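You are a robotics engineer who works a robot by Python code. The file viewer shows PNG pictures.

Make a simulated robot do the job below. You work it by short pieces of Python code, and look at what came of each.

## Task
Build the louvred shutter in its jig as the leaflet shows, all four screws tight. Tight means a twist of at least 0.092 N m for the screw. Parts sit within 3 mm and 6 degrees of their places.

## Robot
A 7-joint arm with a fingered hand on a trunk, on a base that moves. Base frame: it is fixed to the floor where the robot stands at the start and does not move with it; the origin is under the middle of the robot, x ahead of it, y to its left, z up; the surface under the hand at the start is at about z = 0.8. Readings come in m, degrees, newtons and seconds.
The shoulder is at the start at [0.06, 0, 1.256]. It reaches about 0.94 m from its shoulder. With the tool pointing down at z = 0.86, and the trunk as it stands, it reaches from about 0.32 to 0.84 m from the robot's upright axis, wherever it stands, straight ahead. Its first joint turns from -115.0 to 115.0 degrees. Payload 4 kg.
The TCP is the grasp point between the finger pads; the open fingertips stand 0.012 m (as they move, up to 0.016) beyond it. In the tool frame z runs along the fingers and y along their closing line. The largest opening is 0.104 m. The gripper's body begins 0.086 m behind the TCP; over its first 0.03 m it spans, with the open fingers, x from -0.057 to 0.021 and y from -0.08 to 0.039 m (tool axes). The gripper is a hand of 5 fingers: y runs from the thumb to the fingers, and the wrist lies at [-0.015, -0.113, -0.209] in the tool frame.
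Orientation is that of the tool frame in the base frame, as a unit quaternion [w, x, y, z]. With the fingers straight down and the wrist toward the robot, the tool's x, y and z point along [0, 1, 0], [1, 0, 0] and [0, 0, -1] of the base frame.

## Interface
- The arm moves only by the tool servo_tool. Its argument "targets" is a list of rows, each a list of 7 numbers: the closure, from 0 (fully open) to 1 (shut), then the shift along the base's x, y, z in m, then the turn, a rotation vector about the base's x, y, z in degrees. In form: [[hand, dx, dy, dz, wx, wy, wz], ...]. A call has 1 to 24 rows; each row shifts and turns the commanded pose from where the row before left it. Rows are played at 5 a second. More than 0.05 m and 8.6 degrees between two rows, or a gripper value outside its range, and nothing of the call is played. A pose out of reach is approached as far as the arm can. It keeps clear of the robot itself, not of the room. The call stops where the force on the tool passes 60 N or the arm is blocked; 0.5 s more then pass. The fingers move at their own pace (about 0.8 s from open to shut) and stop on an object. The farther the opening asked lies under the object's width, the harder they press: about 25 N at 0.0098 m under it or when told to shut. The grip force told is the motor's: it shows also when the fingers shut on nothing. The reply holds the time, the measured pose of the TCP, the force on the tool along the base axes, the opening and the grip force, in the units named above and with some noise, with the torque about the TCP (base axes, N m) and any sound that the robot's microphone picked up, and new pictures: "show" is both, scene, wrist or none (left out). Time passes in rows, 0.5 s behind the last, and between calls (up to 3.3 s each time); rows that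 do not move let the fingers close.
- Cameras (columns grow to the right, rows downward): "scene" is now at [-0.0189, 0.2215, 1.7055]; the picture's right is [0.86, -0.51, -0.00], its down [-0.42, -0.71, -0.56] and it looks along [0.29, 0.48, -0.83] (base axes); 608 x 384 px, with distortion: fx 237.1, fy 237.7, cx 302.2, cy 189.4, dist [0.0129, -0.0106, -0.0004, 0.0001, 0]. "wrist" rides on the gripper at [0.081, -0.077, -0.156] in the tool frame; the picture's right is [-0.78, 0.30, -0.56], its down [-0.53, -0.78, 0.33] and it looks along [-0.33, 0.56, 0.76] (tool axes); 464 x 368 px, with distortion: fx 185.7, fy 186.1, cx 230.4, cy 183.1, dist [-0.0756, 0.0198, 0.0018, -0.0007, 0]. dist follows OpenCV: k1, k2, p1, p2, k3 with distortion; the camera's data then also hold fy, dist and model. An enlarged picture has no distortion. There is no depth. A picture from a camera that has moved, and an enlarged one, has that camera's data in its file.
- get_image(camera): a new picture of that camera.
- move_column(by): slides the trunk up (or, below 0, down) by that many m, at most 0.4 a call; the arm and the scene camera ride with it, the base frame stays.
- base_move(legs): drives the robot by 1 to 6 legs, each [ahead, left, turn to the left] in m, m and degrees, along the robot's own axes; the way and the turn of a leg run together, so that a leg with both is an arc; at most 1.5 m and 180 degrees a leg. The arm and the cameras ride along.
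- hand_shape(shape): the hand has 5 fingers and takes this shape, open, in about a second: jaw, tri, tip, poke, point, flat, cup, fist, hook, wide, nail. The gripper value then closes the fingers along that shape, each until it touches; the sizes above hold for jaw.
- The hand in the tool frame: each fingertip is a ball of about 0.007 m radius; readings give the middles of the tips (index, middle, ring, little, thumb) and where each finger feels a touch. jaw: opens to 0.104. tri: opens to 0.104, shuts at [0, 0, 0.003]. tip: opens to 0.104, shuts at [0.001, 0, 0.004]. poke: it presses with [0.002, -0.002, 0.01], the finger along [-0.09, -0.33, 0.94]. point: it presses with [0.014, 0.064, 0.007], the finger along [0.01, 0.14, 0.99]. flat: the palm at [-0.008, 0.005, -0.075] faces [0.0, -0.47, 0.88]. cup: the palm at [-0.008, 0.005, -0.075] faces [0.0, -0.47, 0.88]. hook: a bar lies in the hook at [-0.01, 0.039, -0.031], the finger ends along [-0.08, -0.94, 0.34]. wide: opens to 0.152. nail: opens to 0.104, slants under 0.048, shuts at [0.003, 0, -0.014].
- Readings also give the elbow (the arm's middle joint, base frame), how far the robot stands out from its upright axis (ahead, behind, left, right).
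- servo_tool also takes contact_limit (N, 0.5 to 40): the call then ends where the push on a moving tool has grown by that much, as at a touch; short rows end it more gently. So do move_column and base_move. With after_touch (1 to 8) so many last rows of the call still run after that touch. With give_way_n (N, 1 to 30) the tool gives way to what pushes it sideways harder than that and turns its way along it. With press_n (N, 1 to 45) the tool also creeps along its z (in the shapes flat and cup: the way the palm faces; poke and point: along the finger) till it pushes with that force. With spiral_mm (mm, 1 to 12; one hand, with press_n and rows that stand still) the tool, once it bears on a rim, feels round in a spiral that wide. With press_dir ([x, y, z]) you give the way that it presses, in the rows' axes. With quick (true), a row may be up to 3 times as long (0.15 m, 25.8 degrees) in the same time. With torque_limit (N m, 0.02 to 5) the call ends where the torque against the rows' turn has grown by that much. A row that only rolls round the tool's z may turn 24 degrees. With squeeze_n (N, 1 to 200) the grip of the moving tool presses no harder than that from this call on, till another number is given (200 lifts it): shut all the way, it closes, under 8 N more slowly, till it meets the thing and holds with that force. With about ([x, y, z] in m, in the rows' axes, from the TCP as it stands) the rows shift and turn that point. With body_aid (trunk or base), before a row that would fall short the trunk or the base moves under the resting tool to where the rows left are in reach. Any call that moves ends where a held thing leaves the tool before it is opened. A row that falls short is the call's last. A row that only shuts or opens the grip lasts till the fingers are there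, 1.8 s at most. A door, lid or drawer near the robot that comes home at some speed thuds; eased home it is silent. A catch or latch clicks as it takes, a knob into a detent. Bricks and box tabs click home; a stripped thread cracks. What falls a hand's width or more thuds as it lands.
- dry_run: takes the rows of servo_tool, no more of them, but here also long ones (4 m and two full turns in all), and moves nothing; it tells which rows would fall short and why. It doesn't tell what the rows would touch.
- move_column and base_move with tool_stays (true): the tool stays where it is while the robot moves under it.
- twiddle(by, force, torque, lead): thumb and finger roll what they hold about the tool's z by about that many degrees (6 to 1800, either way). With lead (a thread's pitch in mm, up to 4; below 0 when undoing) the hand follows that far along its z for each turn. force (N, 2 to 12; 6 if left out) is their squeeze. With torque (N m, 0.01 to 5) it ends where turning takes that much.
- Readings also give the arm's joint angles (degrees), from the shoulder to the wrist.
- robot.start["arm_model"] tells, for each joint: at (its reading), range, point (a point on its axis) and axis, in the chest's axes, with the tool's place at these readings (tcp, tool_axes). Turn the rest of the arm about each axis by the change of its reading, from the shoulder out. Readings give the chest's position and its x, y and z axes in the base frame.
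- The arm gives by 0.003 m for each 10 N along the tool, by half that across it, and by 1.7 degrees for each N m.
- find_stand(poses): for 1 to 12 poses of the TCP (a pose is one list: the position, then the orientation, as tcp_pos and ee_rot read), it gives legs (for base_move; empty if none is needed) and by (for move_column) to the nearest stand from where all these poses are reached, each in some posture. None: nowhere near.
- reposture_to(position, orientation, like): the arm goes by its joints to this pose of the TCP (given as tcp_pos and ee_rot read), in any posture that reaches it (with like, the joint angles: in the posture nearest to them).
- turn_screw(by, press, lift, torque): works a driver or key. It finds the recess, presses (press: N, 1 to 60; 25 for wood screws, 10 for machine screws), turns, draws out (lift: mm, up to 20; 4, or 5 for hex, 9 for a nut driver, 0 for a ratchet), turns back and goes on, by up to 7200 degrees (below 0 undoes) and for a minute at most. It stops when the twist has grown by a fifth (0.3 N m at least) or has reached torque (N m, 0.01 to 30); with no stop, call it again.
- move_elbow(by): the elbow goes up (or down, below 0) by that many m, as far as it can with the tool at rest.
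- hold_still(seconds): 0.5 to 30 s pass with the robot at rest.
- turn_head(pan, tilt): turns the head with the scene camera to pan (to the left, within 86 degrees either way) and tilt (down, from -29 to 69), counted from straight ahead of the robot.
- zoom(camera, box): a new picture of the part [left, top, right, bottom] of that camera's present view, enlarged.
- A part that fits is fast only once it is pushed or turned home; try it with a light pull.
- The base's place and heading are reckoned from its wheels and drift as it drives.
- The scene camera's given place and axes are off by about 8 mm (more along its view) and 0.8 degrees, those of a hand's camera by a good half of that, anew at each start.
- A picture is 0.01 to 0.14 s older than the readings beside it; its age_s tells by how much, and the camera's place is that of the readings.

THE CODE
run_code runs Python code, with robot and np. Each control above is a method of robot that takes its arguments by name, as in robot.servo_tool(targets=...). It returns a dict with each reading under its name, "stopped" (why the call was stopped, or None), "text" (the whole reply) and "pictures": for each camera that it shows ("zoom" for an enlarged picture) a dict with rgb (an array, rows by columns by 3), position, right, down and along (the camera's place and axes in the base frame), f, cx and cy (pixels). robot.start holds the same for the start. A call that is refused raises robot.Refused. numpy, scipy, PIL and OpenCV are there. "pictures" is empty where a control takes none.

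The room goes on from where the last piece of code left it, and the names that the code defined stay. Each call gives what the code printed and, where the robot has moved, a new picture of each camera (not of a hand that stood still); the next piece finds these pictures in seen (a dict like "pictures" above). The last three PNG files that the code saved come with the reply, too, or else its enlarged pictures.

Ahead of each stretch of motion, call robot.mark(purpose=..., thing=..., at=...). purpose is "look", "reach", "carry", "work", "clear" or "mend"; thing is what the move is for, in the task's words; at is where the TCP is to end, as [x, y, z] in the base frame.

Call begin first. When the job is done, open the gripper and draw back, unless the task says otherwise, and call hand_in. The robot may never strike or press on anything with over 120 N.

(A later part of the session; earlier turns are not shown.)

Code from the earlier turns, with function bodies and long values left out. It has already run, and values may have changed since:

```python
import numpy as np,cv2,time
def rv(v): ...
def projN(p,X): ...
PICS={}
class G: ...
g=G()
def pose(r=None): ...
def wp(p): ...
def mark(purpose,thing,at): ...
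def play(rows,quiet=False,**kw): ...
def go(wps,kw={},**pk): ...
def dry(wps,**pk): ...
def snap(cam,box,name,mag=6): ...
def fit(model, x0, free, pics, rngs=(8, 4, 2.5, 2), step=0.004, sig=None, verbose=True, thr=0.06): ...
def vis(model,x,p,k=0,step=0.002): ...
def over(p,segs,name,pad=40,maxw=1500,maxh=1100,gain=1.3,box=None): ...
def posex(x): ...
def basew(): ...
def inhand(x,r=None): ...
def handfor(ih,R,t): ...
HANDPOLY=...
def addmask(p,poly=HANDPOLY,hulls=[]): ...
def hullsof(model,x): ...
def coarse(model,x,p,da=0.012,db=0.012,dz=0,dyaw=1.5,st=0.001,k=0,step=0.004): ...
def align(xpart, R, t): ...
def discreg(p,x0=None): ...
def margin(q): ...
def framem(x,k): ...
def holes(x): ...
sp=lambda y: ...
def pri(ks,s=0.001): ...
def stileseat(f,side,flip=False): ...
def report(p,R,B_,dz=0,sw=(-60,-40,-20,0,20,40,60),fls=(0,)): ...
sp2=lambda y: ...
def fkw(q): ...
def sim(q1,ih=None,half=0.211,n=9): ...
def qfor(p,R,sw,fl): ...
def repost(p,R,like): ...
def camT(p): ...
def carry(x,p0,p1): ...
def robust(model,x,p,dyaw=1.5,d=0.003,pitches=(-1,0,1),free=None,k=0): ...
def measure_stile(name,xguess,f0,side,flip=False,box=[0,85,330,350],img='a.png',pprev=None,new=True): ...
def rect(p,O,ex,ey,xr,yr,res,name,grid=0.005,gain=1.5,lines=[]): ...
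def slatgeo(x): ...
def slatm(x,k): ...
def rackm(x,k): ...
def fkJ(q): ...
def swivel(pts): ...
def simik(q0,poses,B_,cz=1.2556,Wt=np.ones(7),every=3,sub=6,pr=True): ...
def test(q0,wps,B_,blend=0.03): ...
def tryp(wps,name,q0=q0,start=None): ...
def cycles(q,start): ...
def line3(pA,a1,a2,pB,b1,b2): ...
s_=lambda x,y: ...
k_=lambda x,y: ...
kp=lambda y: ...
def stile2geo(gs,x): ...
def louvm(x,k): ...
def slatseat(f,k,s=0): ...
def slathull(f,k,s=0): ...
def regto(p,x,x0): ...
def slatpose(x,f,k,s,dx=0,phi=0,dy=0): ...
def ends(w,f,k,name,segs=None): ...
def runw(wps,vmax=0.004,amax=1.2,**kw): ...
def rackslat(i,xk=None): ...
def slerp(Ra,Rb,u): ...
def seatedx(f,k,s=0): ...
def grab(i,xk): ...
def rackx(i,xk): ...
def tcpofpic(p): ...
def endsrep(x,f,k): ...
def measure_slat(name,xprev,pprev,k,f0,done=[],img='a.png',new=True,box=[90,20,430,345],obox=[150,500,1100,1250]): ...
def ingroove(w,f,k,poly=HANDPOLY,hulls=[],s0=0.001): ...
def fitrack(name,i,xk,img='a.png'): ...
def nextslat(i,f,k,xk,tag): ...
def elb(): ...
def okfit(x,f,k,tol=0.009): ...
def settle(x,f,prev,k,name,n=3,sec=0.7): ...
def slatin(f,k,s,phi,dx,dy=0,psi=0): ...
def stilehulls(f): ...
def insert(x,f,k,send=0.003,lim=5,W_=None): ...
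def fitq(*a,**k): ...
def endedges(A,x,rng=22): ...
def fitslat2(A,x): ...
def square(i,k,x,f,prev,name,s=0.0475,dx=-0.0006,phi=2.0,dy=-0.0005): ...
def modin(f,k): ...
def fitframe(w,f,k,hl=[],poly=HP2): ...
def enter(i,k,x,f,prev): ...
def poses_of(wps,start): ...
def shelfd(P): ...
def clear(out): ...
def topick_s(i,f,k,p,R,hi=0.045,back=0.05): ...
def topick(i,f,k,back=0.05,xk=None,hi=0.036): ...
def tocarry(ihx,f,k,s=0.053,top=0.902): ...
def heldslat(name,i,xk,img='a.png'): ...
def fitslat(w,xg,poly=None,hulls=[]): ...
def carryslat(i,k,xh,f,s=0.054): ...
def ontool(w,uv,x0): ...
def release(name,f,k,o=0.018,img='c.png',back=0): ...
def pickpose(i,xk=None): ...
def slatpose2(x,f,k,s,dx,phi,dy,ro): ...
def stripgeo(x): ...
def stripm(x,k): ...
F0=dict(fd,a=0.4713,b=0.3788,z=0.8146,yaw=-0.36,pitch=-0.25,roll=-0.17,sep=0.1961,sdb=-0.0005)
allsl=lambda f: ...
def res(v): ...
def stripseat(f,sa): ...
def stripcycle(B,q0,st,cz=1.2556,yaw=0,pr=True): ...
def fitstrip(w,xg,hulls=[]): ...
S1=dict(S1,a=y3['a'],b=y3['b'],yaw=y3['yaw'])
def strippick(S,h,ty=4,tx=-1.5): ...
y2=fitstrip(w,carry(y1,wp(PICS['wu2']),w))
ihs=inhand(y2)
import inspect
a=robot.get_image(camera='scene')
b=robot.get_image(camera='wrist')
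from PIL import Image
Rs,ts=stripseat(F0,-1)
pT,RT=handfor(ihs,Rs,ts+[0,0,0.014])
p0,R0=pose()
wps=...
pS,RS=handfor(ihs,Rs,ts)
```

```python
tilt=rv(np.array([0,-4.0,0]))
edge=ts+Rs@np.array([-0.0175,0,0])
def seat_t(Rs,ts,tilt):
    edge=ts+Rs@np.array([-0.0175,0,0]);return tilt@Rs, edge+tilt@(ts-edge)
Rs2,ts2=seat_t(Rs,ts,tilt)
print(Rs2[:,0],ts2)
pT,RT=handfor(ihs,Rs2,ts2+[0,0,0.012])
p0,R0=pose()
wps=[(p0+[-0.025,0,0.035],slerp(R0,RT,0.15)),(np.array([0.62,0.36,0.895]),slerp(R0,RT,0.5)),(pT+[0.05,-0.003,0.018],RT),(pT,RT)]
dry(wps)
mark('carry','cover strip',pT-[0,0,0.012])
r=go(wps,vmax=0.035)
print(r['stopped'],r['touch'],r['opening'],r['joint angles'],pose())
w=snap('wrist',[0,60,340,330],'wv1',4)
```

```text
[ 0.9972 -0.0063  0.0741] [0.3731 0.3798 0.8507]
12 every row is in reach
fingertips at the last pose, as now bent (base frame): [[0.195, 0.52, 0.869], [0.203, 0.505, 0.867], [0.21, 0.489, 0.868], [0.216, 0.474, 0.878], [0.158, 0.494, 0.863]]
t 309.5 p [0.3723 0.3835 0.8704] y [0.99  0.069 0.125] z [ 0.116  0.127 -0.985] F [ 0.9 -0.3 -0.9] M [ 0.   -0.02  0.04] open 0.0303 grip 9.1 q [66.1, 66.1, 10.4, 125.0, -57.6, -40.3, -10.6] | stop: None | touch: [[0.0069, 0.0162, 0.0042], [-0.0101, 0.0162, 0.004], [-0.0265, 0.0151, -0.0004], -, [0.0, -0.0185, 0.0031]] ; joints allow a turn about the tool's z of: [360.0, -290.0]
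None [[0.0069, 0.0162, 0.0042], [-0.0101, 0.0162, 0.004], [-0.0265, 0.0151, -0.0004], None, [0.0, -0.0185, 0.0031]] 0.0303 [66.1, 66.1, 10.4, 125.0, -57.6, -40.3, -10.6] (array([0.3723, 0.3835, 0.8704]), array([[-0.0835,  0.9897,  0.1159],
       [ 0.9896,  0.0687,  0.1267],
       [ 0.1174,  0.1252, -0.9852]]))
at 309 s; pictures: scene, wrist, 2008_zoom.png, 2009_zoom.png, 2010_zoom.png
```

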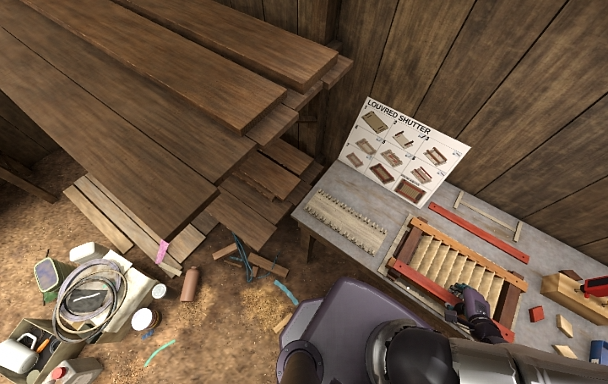

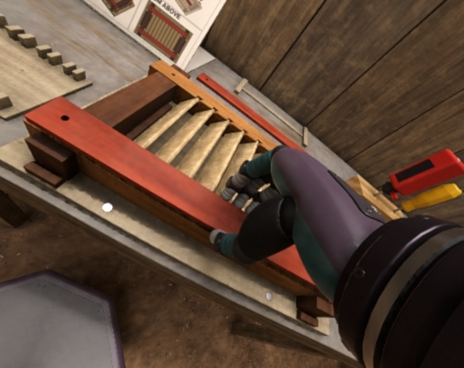

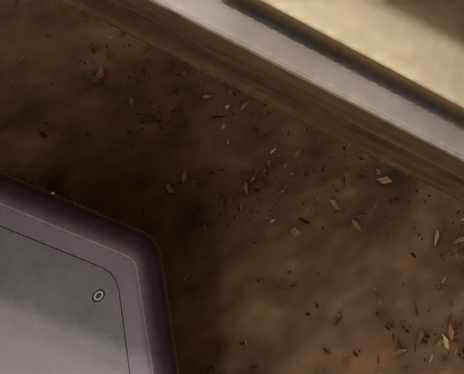

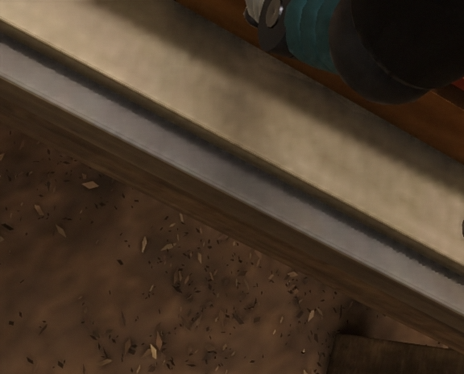

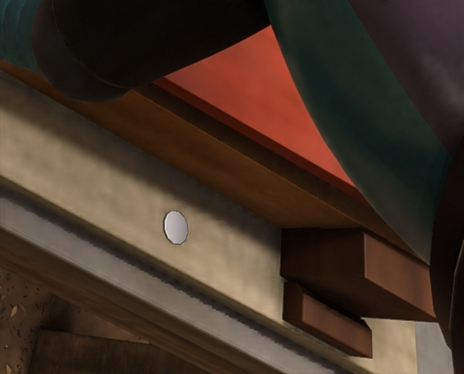

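```python
def fromhand(ih,x0,r=None):
    p_,R_=pose(r);R=R_@ih[0];t=p_+R_@ih[1]
    return setpose(x0,R,t)
from scipy.spatial.transform import Rotation as Rot
def setpose(x0,R,t):
    from scipy.optimize import least_squares
    x=dict(x0);x['a'],x['b'],x['z']=[float(v) for v in t]
    def f(v):
        x['yaw'],x['pitch'],x['roll']=v;return (posex(x)[0]-R).ravel()
    s=least_squares(f,[x['yaw'],0,0]);f(s.x);return x
w=PICS['wv1']
xg=fromhand(ihs,y2);print(xg)
y3=fitstrip(w,xg)
hl=hullsof(stripm,y3)
f3=fitframe(w,F0,-1,hl=hl,poly=HANDPOLY)
print(y3);print(f3)
over(w,vis(stripm,y3,addmask(dict(w),HANDPOLY))+vis(louvm,f3,addmask(dict(w),HANDPOLY,hulls=hl+allsl(f3))),'o.png') if isinstance(vis(stripm,y3,w),list) else print(type(vis(stripm,y3,w)))
```

```text
{'a': 0.37155655498659695, 'b': 0.38151687493966147, 'z': 0.8640419204393378, 'yaw': np.float64(-0.2992094571741985), 'pitch': np.float64(-4.035074648893765), 'roll': np.float64(-0.016215459388343886), 'W': 0.0351, 'L': 0.392, 'T': 0.0072, 'c': 0.176, 'r': np.float64(0.0029087332764311485)}
n [75] med 0.71 in 0.6 a=0.3300(0.0052) b=0.3810(0.0014) z=0.9051(0.0026) yaw=-5.7625(1.6258) pitch=0.7053(0.7115) roll=-7.9934(0.7859)
n [98] med 0.77 in 0.62 a=0.4774(0.0013) b=0.3828(0.0002) z=0.8169(0.0008) yaw=0.5780(0.1383) pitch=-0.0731(0.1323) roll=-0.0971(0.1918)
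{'a': np.float64(0.3300071077386064), 'b': np.float64(0.38104418299297343), 'z': np.float64(0.9051464949870422), 'yaw': np.float64(-5.762535242165378), 'pitch': np.float64(0.7053486771486831), 'roll': np.float64(-7.993412983386944), 'W': 0.0351, 'L': 0.392, 'T': 0.0072, 'c': 0.176, 'r': np.float64(0.0029087332764311485)}
{'a': np.float64(0.47738920586179195), 'b': np.float64(0.38284457681738515), 'z': np.float64(0.8168618370740407), 'yaw': np.float64(0.5780415800497127), 'pitch': np.float64(-0.07310213064728256), 'roll': np.float64(-0.0970778707682631), 'sep': 0.1961, 'sdb': -0.0005, 'sdy': 0, 'sW': 0.035, 'sH': 0.0353, 'gd': 0.008, 'gx0': -0.145, 'gp': 0.03205}
at 309 s; pictures: o.png
```

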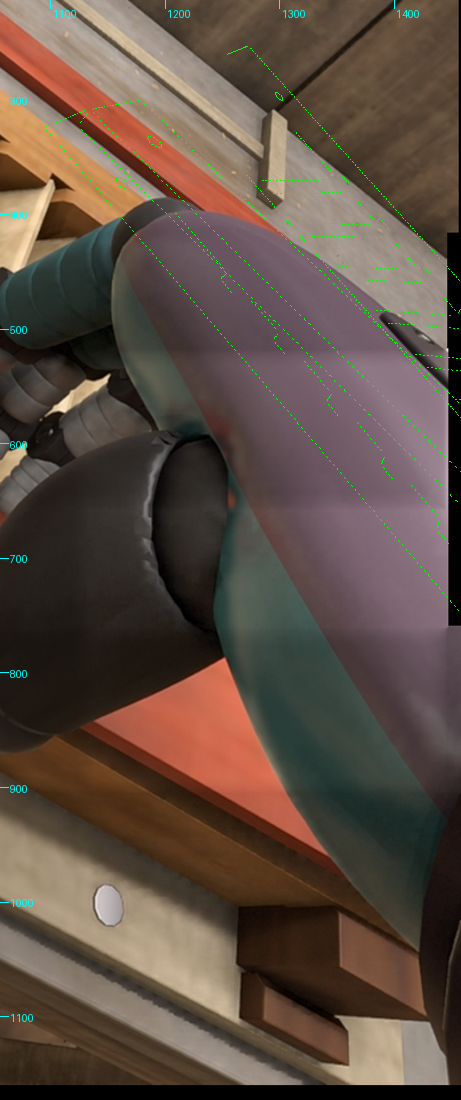

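```python
w=PICS['wv1']
print({k:(v if not hasattr(v,'shape') or v.size<20 else v.shape) for k,v in w.items()})
w0=PICS['wu3']
print({k:(v if not hasattr(v,'shape') or v.size<20 else v.shape) for k,v in w0.items()})
print(projN(w,np.array([pose()[0],[0.3731,0.555,0.87]])))
import dis
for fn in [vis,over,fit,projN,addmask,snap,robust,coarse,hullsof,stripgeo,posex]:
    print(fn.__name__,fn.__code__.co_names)
```

```text
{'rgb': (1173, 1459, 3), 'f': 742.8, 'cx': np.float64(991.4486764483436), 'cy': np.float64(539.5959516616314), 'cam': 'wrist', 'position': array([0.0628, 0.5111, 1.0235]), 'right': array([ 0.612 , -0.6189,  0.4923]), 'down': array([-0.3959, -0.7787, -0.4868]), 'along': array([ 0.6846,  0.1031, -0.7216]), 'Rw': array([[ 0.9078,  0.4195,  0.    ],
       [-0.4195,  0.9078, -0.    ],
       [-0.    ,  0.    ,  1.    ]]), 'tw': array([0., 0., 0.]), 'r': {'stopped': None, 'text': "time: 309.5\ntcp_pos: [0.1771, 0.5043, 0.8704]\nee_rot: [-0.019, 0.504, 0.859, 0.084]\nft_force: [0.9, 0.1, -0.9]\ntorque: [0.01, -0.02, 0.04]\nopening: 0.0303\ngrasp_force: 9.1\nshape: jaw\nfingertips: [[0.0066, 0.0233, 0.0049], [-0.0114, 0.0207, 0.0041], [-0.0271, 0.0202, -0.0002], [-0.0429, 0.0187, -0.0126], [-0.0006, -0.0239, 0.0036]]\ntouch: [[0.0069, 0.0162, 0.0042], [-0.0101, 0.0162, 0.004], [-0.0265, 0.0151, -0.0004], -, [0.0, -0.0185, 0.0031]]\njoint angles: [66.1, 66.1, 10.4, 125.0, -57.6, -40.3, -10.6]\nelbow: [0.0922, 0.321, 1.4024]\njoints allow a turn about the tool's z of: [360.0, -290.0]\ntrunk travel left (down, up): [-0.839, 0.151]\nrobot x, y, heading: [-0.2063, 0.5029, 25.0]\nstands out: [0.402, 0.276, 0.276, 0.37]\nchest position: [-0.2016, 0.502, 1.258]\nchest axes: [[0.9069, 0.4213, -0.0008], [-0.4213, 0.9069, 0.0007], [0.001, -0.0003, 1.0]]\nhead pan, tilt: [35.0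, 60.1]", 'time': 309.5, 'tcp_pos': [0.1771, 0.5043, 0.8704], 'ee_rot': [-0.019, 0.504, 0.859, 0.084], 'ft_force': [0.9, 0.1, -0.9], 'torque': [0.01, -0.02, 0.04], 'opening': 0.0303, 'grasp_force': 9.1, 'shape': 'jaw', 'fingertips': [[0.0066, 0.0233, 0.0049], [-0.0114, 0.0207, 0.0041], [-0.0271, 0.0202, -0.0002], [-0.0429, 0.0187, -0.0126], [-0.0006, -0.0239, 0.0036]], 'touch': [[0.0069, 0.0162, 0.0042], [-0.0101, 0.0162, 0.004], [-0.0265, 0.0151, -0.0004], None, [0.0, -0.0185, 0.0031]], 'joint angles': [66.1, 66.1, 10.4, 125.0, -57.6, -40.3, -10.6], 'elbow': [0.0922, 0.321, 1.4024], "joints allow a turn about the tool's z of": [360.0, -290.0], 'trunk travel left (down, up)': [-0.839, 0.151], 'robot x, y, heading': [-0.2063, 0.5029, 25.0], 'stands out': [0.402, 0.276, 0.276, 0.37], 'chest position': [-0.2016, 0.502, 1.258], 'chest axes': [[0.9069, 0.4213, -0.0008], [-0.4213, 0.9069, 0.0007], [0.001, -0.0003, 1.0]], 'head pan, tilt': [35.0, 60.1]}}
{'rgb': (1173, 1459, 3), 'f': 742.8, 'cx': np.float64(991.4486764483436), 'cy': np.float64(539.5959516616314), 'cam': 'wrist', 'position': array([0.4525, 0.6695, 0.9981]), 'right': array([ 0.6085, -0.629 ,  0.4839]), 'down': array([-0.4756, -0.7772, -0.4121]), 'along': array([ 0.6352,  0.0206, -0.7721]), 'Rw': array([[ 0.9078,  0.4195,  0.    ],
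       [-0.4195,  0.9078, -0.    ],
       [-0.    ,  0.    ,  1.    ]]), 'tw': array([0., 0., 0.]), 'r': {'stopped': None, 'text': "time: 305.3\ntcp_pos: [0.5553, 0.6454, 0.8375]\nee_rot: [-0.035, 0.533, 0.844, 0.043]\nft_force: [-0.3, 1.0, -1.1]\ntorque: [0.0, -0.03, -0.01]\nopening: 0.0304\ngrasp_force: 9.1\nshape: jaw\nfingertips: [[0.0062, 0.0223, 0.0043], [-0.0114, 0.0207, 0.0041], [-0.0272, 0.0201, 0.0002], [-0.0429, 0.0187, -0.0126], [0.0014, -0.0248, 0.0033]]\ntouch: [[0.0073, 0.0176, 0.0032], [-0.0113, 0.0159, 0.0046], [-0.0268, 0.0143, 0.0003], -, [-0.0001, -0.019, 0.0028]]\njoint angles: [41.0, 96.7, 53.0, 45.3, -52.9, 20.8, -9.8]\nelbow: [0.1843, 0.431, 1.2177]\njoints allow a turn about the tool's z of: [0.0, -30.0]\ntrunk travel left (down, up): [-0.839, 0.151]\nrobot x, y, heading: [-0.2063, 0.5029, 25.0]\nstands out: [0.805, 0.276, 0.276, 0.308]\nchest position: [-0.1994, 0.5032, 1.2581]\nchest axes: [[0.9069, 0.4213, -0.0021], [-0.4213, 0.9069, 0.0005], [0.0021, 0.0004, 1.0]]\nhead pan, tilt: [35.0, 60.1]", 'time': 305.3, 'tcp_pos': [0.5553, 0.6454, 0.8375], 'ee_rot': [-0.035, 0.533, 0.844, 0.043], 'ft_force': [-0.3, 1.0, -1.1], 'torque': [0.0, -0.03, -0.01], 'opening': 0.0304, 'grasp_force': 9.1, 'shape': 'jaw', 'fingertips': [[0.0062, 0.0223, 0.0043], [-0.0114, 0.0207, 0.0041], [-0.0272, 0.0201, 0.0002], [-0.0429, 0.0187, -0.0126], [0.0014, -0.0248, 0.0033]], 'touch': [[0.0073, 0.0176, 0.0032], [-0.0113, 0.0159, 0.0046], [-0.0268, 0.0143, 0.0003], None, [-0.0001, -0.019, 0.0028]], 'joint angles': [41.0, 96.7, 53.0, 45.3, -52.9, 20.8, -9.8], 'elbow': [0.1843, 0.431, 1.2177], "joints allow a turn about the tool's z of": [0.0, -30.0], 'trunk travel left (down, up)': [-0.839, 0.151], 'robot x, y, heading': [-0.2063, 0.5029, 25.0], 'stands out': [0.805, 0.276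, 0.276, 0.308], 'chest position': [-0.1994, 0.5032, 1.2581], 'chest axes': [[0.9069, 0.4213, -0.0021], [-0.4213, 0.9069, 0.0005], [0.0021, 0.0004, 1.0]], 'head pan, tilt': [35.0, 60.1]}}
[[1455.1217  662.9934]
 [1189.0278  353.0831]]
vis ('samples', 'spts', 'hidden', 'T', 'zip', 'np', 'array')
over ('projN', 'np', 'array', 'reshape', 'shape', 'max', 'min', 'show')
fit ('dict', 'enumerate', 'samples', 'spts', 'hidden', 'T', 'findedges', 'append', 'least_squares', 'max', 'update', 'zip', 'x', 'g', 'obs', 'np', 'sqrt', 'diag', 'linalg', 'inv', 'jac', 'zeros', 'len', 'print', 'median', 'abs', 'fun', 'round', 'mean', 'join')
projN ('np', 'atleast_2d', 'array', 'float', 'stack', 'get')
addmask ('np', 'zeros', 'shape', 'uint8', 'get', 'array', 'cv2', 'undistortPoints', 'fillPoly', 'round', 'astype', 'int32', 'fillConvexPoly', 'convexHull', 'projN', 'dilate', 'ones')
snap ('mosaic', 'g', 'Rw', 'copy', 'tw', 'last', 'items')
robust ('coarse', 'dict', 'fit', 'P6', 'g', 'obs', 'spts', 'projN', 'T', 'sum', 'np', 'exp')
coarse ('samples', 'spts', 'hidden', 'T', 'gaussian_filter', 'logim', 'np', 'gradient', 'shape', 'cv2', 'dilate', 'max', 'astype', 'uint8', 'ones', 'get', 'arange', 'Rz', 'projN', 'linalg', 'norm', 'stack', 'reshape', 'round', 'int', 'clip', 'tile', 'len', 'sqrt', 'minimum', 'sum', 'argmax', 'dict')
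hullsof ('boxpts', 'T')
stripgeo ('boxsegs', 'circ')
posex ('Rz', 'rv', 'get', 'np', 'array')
at 309 s; pictures: none, as the robot has not moved
```

```python
w=wp(PICS['wv1'])
print(projN(w,np.array([pose()[0]])))
y3=fitstrip(w,xg)
hl=hullsof(stripm,y3)
f3=fitframe(w,F0,-1,hl=hl,poly=HANDPOLY)
over(w,vis(stripm,y3,addmask(dict(w),HANDPOLY))+vis(louvm,f3,addmask(dict(w),HANDPOLY,hulls=hl+allsl(f3))),'o.png',box=[0,0,1459,1173])
```

```text
[[969.5385 666.566 ]]
n [378] med 0.09 in 0.97 a=0.3715(0.0002) b=0.3795(0.0002) z=0.8635(0.0003) yaw=1.0368(0.0453) pitch=-4.4050(0.1503) roll=0.7509(0.0966)
n [206] med 0.11 in 0.91 a=0.4731(0.0006) b=0.3800(0.0003) z=0.8132(0.0006) yaw=-0.2091(0.0318) pitch=-0.4552(0.1799) roll=0.0159(0.0471)
at 309 s; pictures: o.png
```

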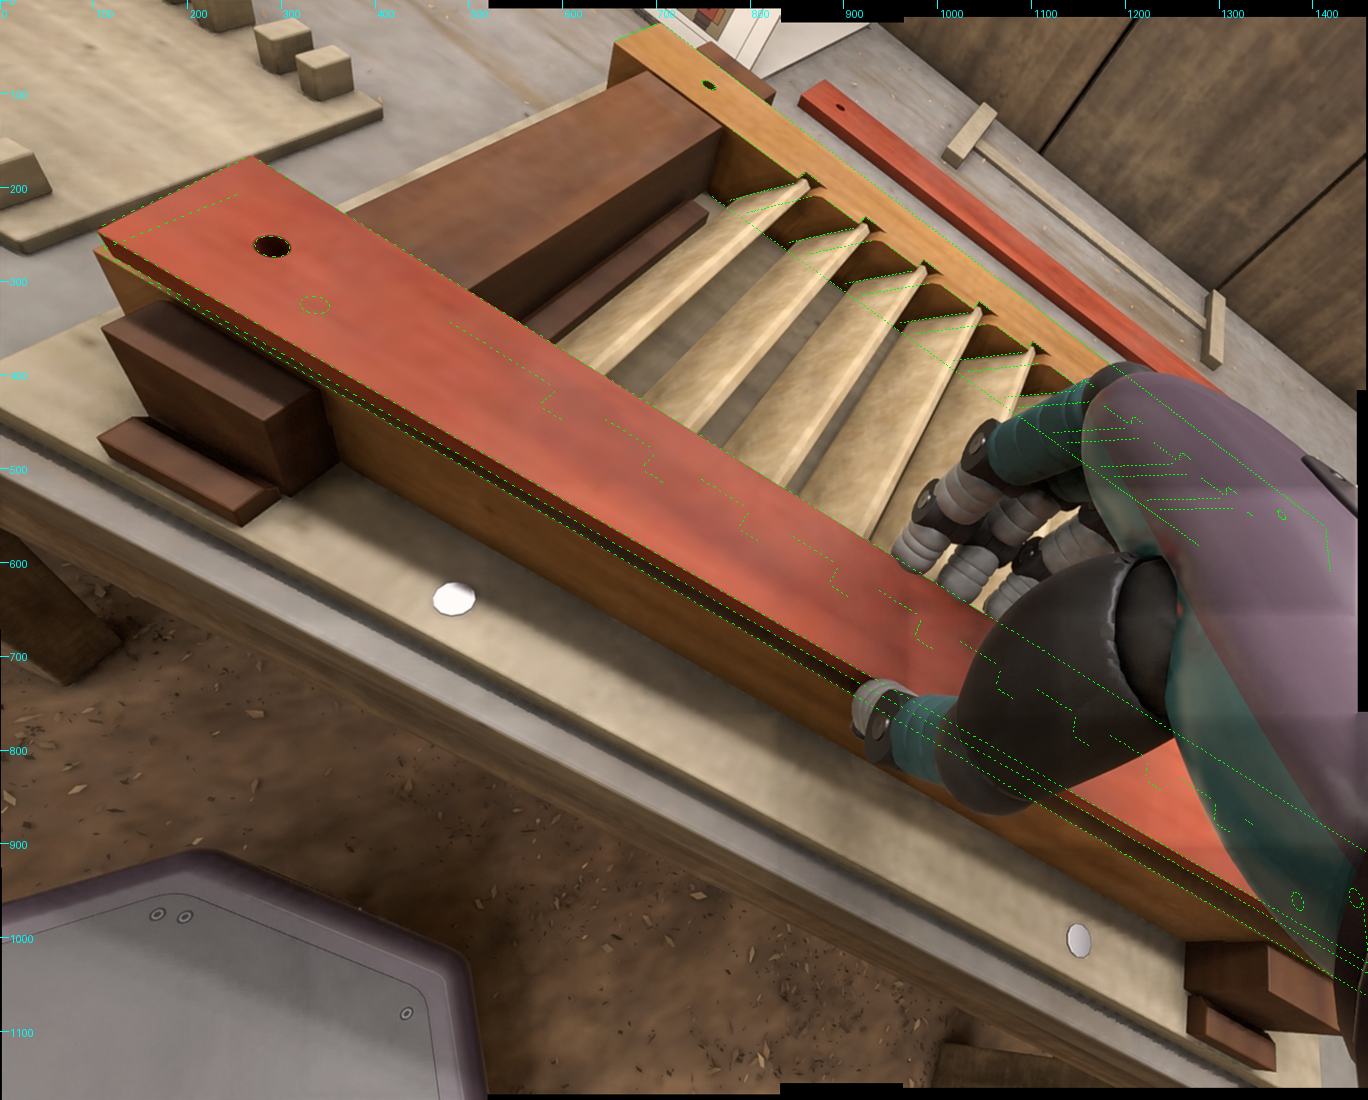

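```python
Rs,ts=stripseat(f3,-1);print(ts)
Rs2,ts2=seat_t(Rs,ts,tilt)
pT,RT=align(y3,Rs2,ts2+[0,0,0.0055])
print(pT-pose()[0])
r=runw([(pT,RT)],vmax=0.004,amax=0.8,contact_limit=3)
w=snap('wrist',[0,60,340,330],'wv2',4);w=wp(PICS['wv2'])
xg=fromhand(inhand(y3,PICS['wv1']['r']),y3)
y4=fitstrip(w,xg);hl=hullsof(stripm,y4)
f4=fitframe(w,f3,-1,hl=hl,poly=HANDPOLY)
def holes(y):
    R,t=posex(y);return np.array([t+R@[0,s*0.176,0] for s in (1,-1)])
def sholes(f,sa):
    R,t=stripseat(f,sa);return np.array([t+R@[0,s*0.176,0] for s in (1,-1)])
print(((holes(y4)-sholes(f4,-1))*1000).round(1))
```

```text
[0.3747 0.3806 0.8477]
[ 0.0033  0.0012 -0.0091]
t 310.6 p [0.3748 0.3826 0.8591] y [0.991 0.051 0.127] z [ 0.12   0.118 -0.986] F [-1.  -0.5 -1.6] M [ 0.01 -0.03  0.01] open 0.0303 grip 8.8 q [65.0, 68.1, 10.1, 124.3, -54.3, -42.0, -13.0] | stop: None | touch: [[0.0067, 0.0169, 0.0045], [-0.0101, 0.0161, 0.004], [-0.0278, 0.0146, 0.0], -, [0.0005, -0.0188, 0.0036]] ; joints allow a turn about the tool's z of: [360.0, -290.0]
short by mm [-0.7 -2.2 -2.2]
n [380] med 0.1 in 0.97 a=0.3746(0.0002) b=0.3799(0.0002) z=0.8546(0.0003) yaw=-0.0714(0.0482) pitch=-4.9421(0.1495) roll=0.2358(0.1042)
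n [201] med 0.18 in 0.95 a=0.4722(0.0002) b=0.3791(0.0001) z=0.8148(0.0002) yaw=-0.1366(0.0349) pitch=-0.3433(0.0473) roll=0.0091(0.0430)
[[0.4 0.3 5.8]
 [0.9 0.3 4.4]]
at 311 s; pictures: scene, wrist, 2026_zoom.png, 2027_zoom.png, 2028_zoom.png
```

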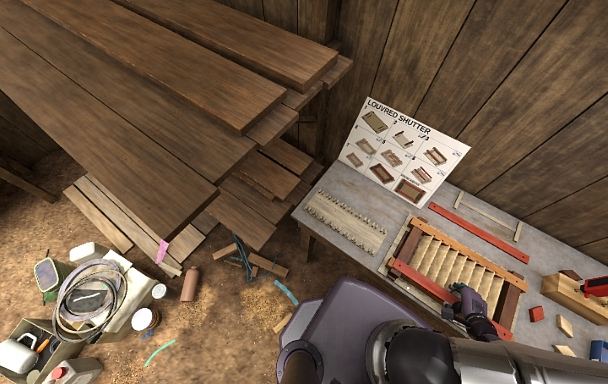

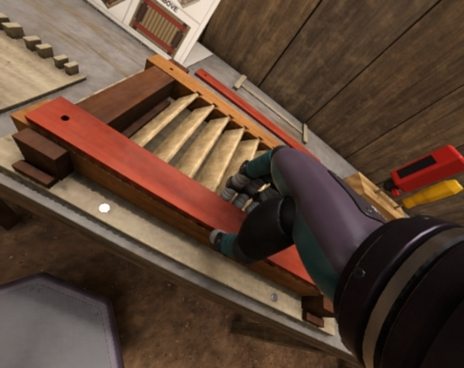

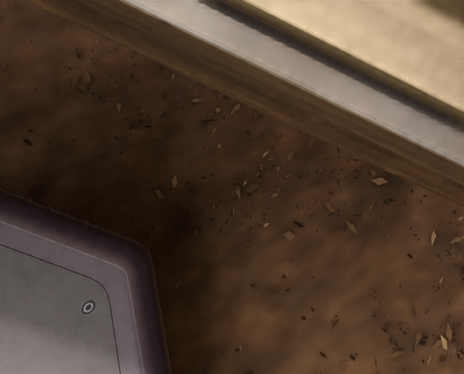

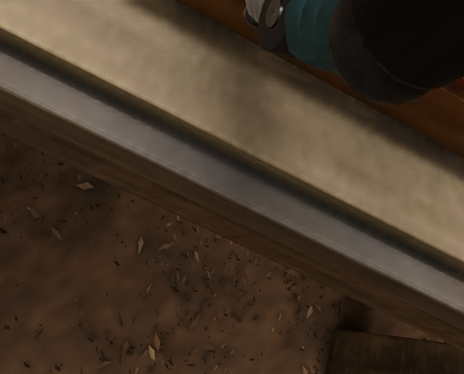

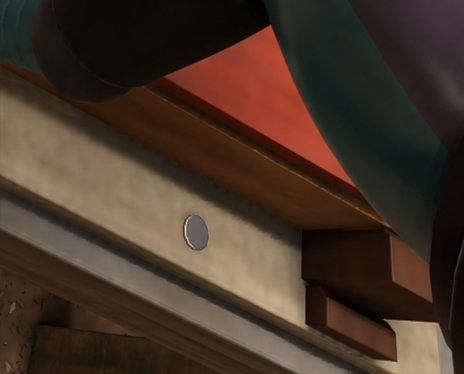

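```python
d=np.array([-0.0005,-0.0003,-0.0045])
rows=[[1,*(g.Rw.T@(d/3)),0,0,0]]*3
r=play(rows,contact_limit=3)
w=snap('wrist',[0,60,340,330],'wv3',4);w=wp(PICS['wv3'])
xg=fromhand(inhand(y4,PICS['wv2']['r']),y4)
y5=fitstrip(w,xg);hl=hullsof(stripm,y5)
f5=fitframe(w,f4,-1,hl=hl,poly=HANDPOLY)
print(((holes(y5)-sholes(f5,-1))*1000).round(1))
over(w,vis(stripm,y5,addmask(dict(w),HANDPOLY))+vis(louvm,f5,addmask(dict(w),HANDPOLY,hulls=hl+allsl(f5))),'o.png',box=[0,0,1459,1173])
```

```text
t 311.9 p [0.3764 0.3838 0.8584] y [0.991 0.051 0.127] z [ 0.12   0.118 -0.986] F [-0.4 -0.7  0.4] M [-0.02  0.02  0.03] open 0.0297 grip 9.2 q [64.9, 68.4, 10.0, 124.2, -54.2, -42.0, -13.1] | stop: stopped in row 3: the force on the tool changed by as much as was asked; the commanded pose now lies on the row's line, as far along as the tool got | touch: [[0.0073, 0.0175, 0.0037], [-0.0101, 0.0162, 0.0031], [-0.0268, 0.0145, -0.0002], -, [0.0001, -0.0181, 0.0026]] ; joints allow a turn about the tool's z of: [360.0, -290.0] ; stopped in row 3: the force on the tool changed by as much as was asked; the commanded pose now lies on the row's line, as far along as the tool got
n [381] med 0.12 in 0.98 a=0.3749(0.0002) b=0.3828(0.0003) z=0.8518(0.0003) yaw=-0.0501(0.0512) pitch=-4.7418(0.1572) roll=0.0334(0.1081)
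n [203] med 0.17 in 0.93 a=0.4722(0.0002) b=0.3820(0.0002) z=0.8138(0.0002) yaw=-0.1566(0.0321) pitch=-0.2243(0.0535) roll=0.0488(0.0455)
[[0.6 0.4 3. ]
 [1.3 0.4 3.1]]
at 312 s; pictures: scene, wrist, o.png
```

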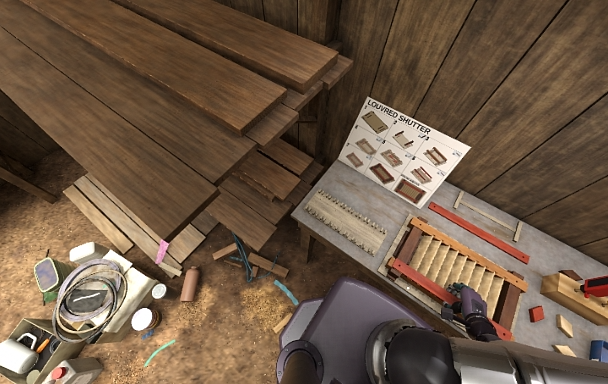

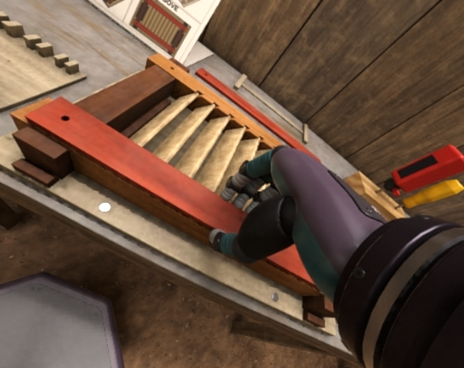

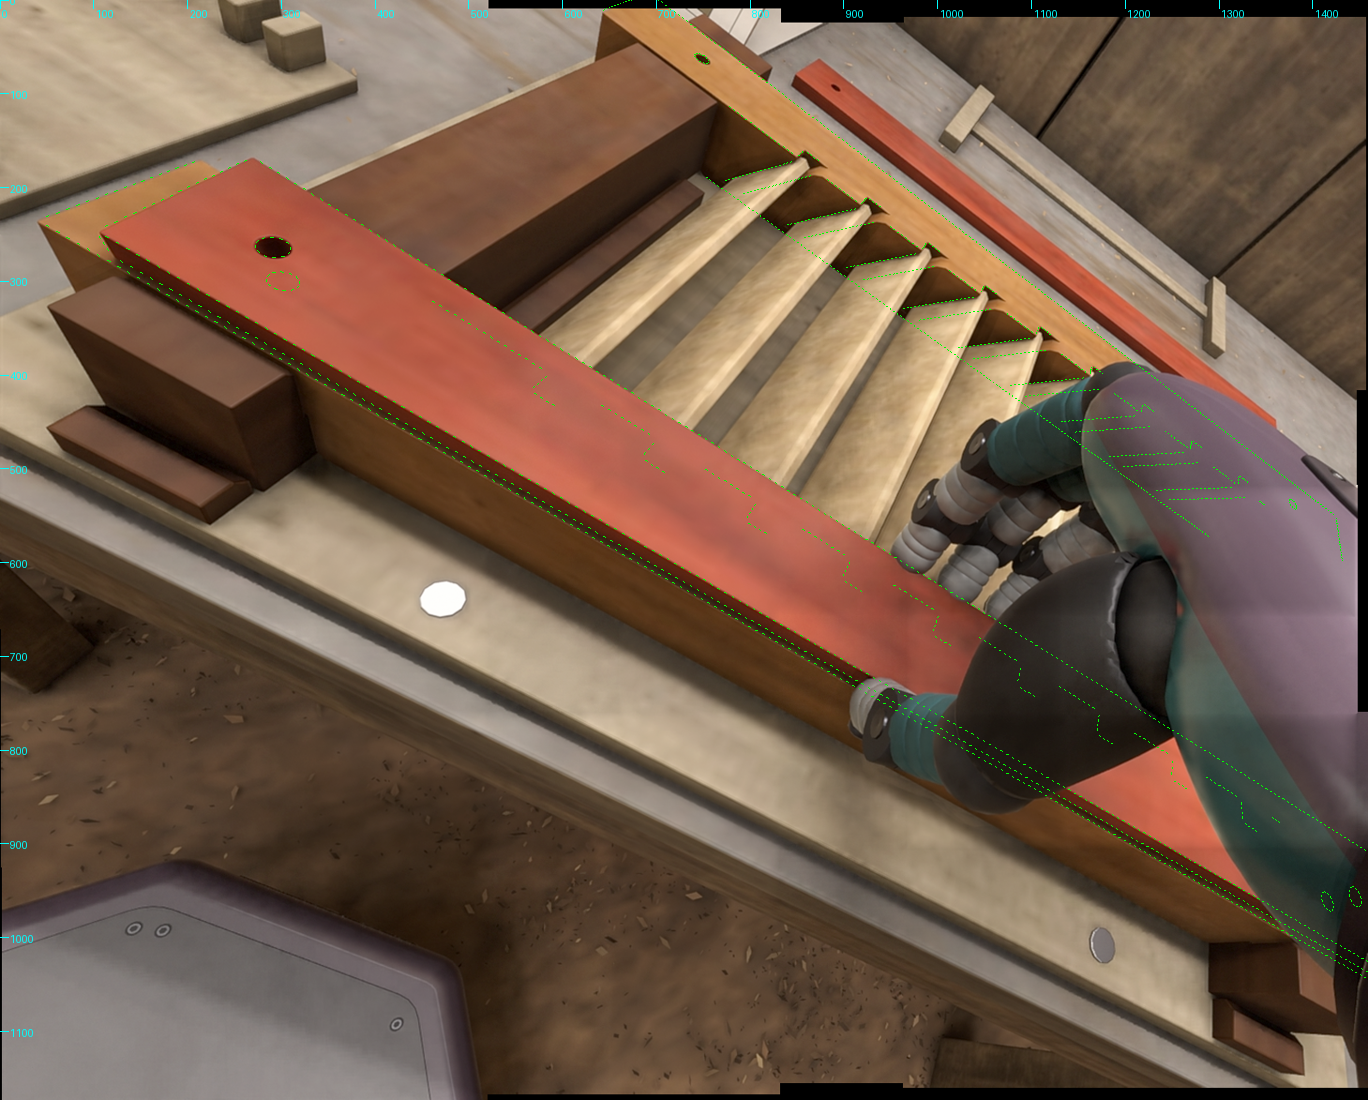

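```python
import PIL.Image as PI
def enh(cam,box,name,gain=2.0,scale=2,gamma=0.7):
    z=robot.zoom(camera=cam,box=box)['pictures']['zoom']
    im=np.clip(255*(z['rgb']/255.*gain)**gamma,0,255).astype(np.uint8)
    PI.fromarray(im).resize((im.shape[1]*scale,im.shape[0]*scale),PI.LANCZOS).save(name);return z
z1=enh('wrist',[0,90,76,150],'a.png',1.3)
z2=enh('wrist',[265,255,341,315],'b.png',1.6)
z3=enh('wrist',[150,190,226,250],'c.png',1.6)
```

```text
at 312 s; pictures: a.png, b.png, c.png
```

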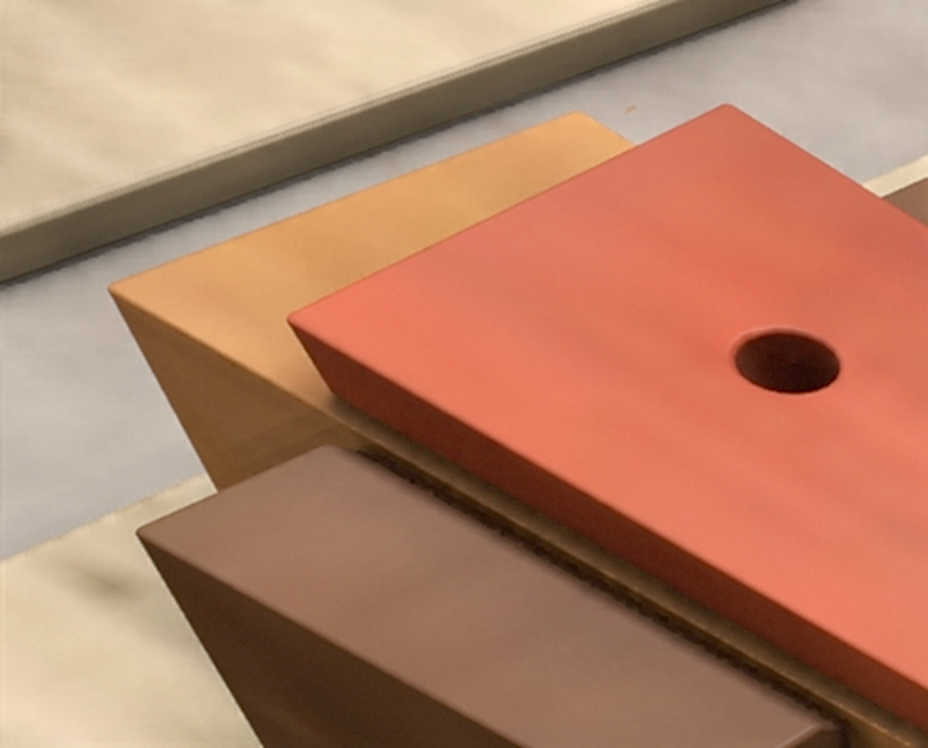

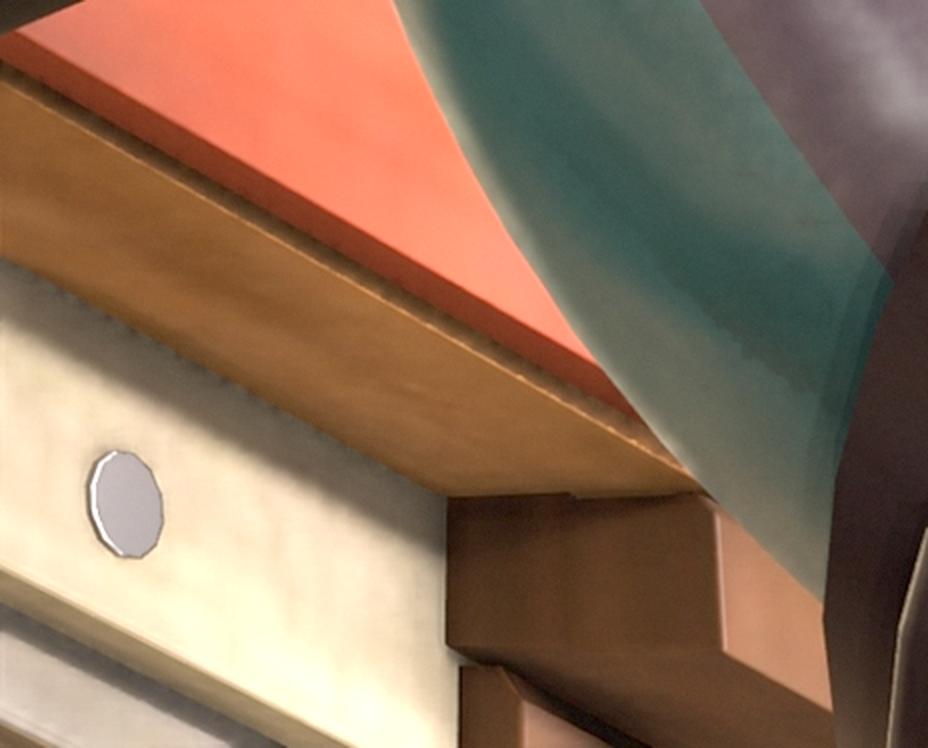

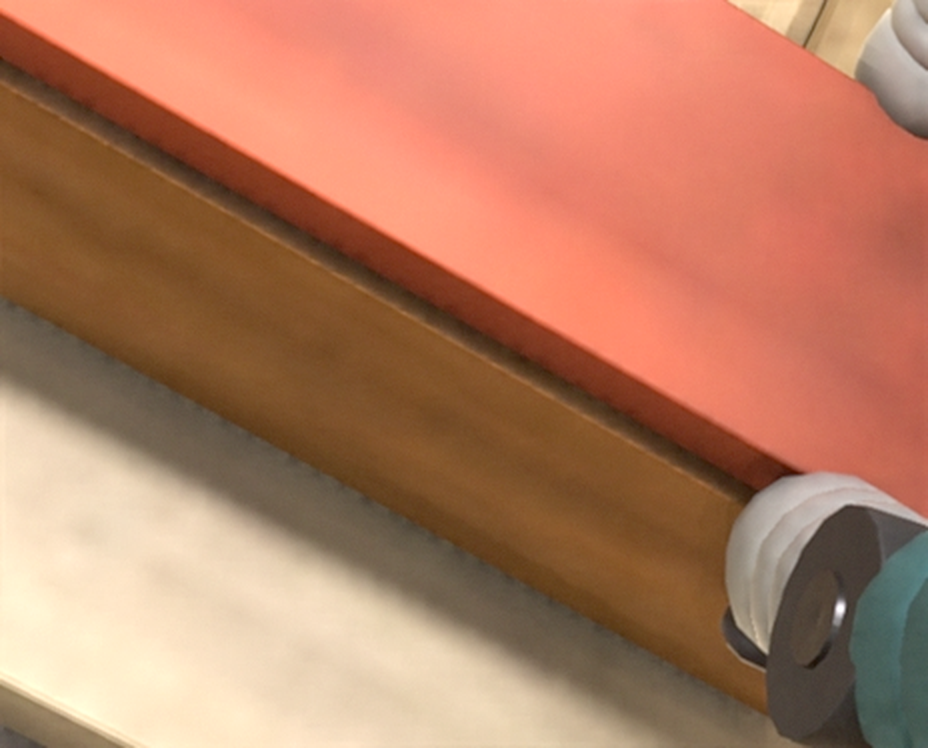

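```python
d=np.array([-0.0011,-0.0003,-0.0006])
rows=[[1,*(g.Rw.T@(d/2)),0,0,0]]*2
r=play(rows)
w=snap('wrist',[0,60,340,330],'wv4',4);w=wp(PICS['wv4'])
xg=fromhand(inhand(y5,PICS['wv3']['r']),y5)
y6=fitstrip(w,xg);hl=hullsof(stripm,y6)
f6=fitframe(w,f5,-1,hl=hl,poly=HANDPOLY)
print(((holes(y6)-sholes(f6,-1))*1000).round(1))
z1=enh('wrist',[0,90,76,150],'a.png',1.3)
z2=enh('wrist',[265,255,341,315],'b.png',1.6)
```

```text
t 312.6 p [0.3765 0.3832 0.8579] y [0.991 0.053 0.127] z [ 0.12   0.118 -0.986] F [0.4 1.5 2.8] M [-0.01  0.08  0.  ] open 0.0301 grip 8.5 q [65.0, 68.5, 10.0, 123.9, -54.5, -42.0, -12.9] | stop: None | touch: [[0.0074, 0.0174, 0.0038], [-0.0099, 0.0164, 0.0033], [-0.0268, 0.0151, -0.0003], -, [0.0008, -0.0169, 0.0032]] ; joints allow a turn about the tool's z of: [360.0, -290.0]
n [380] med 0.12 in 0.97 a=0.3761(0.0002) b=0.3805(0.0002) z=0.8529(0.0003) yaw=-0.0797(0.0516) pitch=-3.9682(0.1498) roll=-0.0252(0.1062)
n [213] med 0.16 in 0.95 a=0.4732(0.0001) b=0.3797(0.0001) z=0.8153(0.0001) yaw=-0.1602(0.0314) pitch=-0.1449(0.0311) roll=-0.0565(0.0447)
[[0.9 0.2 2.7]
 [1.3 0.2 2.5]]
at 313 s; pictures: scene, wrist, a.png, b.png
```

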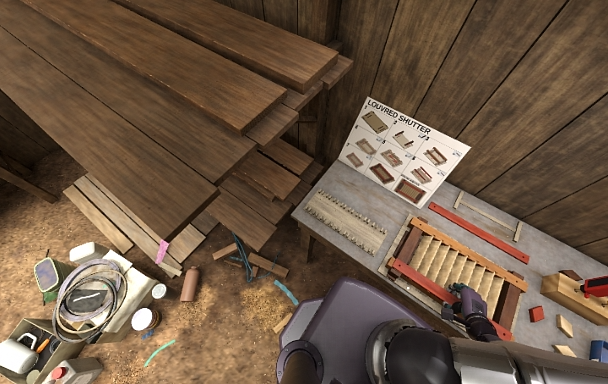

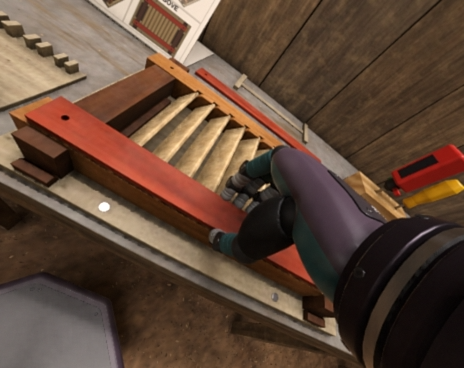

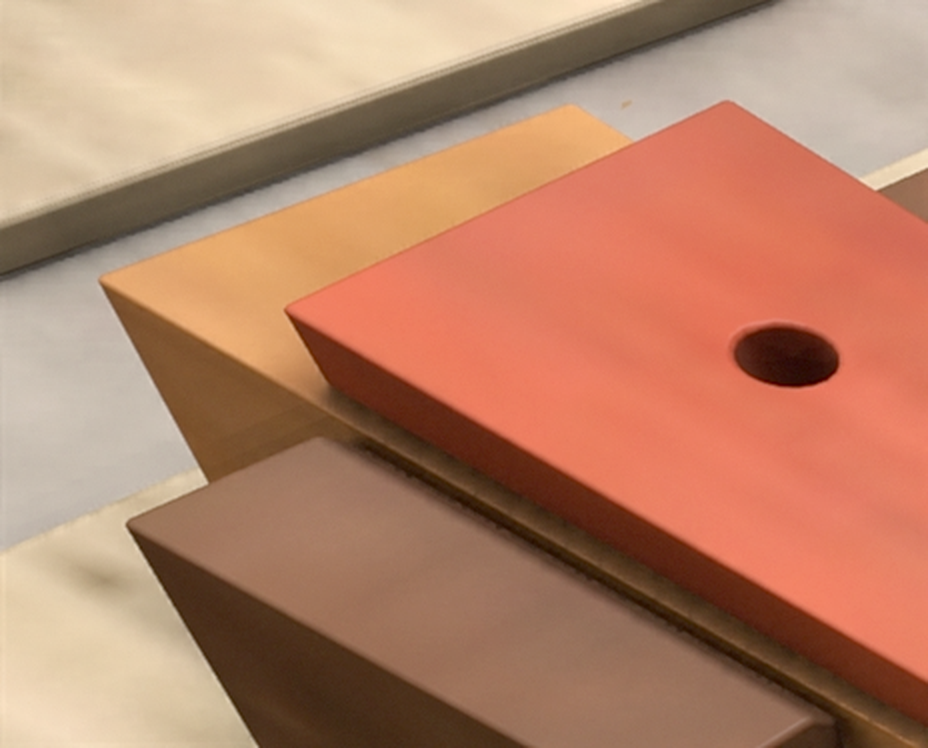

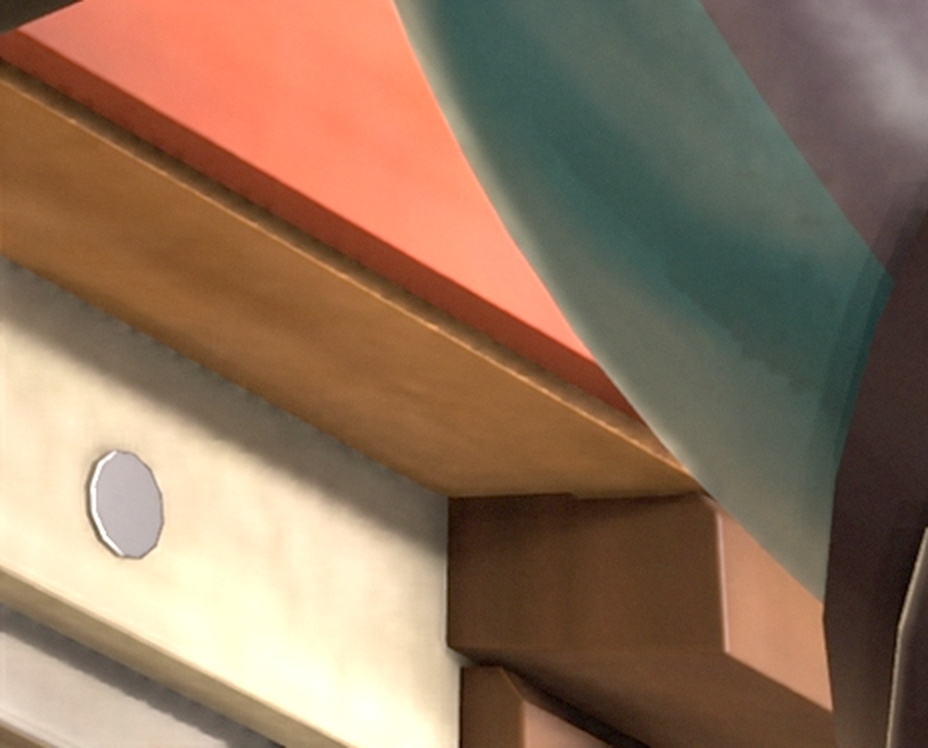

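```python
ds=[np.array([-0.0005,0,0.0012]),np.array([-0.0006,0,0.0]),np.array([0,0,-0.0008]),np.array([0,0,-0.0008])]
rows=[[1,*(g.Rw.T@d),0,0,0] for d in ds]
r=play(rows)
def chk(name,yp,fp,prev,sa=-1):
    snap('wrist',[0,60,340,330],name,4);w=wp(PICS[name])
    xg=fromhand(inhand(yp,PICS[prev]['r']),yp) if prev else yp
    y=fitstrip(w,xg);hl=hullsof(stripm,y)
    f=fitframe(w,fp,-1,hl=hl,poly=HANDPOLY)
    print(((holes(y)-sholes(f,sa))*1000).round(1));return y,f,w
y7,f7,w=chk('wv5',y6,f6,'wv4')
z1=enh('wrist',[0,90,76,150],'a.png',1.3)
z2=enh('wrist',[265,255,341,315],'b.png',1.6)
```

```text
t 313.8 p [0.373  0.3833 0.8568] y [0.991 0.051 0.127] z [ 0.12   0.118 -0.986] F [ 1.1 -0.4  4.4] M [0.   0.08 0.03] open 0.0321 grip 9.3 q [65.1, 68.6, 9.8, 124.0, -54.4, -42.2, -13.1] | stop: None | touch: [[0.006, 0.0174, 0.0034], [-0.0104, 0.0163, 0.0033], [-0.0271, 0.015, -0.0004], -, [0.0008, -0.0176, 0.0024]] ; joints allow a turn about the tool's z of: [360.0, -290.0]
n [378] med 0.13 in 0.94 a=0.3746(0.0002) b=0.3802(0.0003) z=0.8517(0.0003) yaw=-0.4566(0.0551) pitch=-2.5079(0.1602) roll=0.1009(0.1058)
n [173] med 0.17 in 0.94 a=0.4710(0.0002) b=0.3801(0.0003) z=0.8161(0.0002) yaw=-0.6412(0.0462) pitch=-0.2045(0.0601) roll=-0.1983(0.0471)
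[[ 1.2 -1.3  1.6]
 [ 2.3 -1.3 -0.2]]
at 314 s; pictures: scene, wrist, a.png, b.png
```

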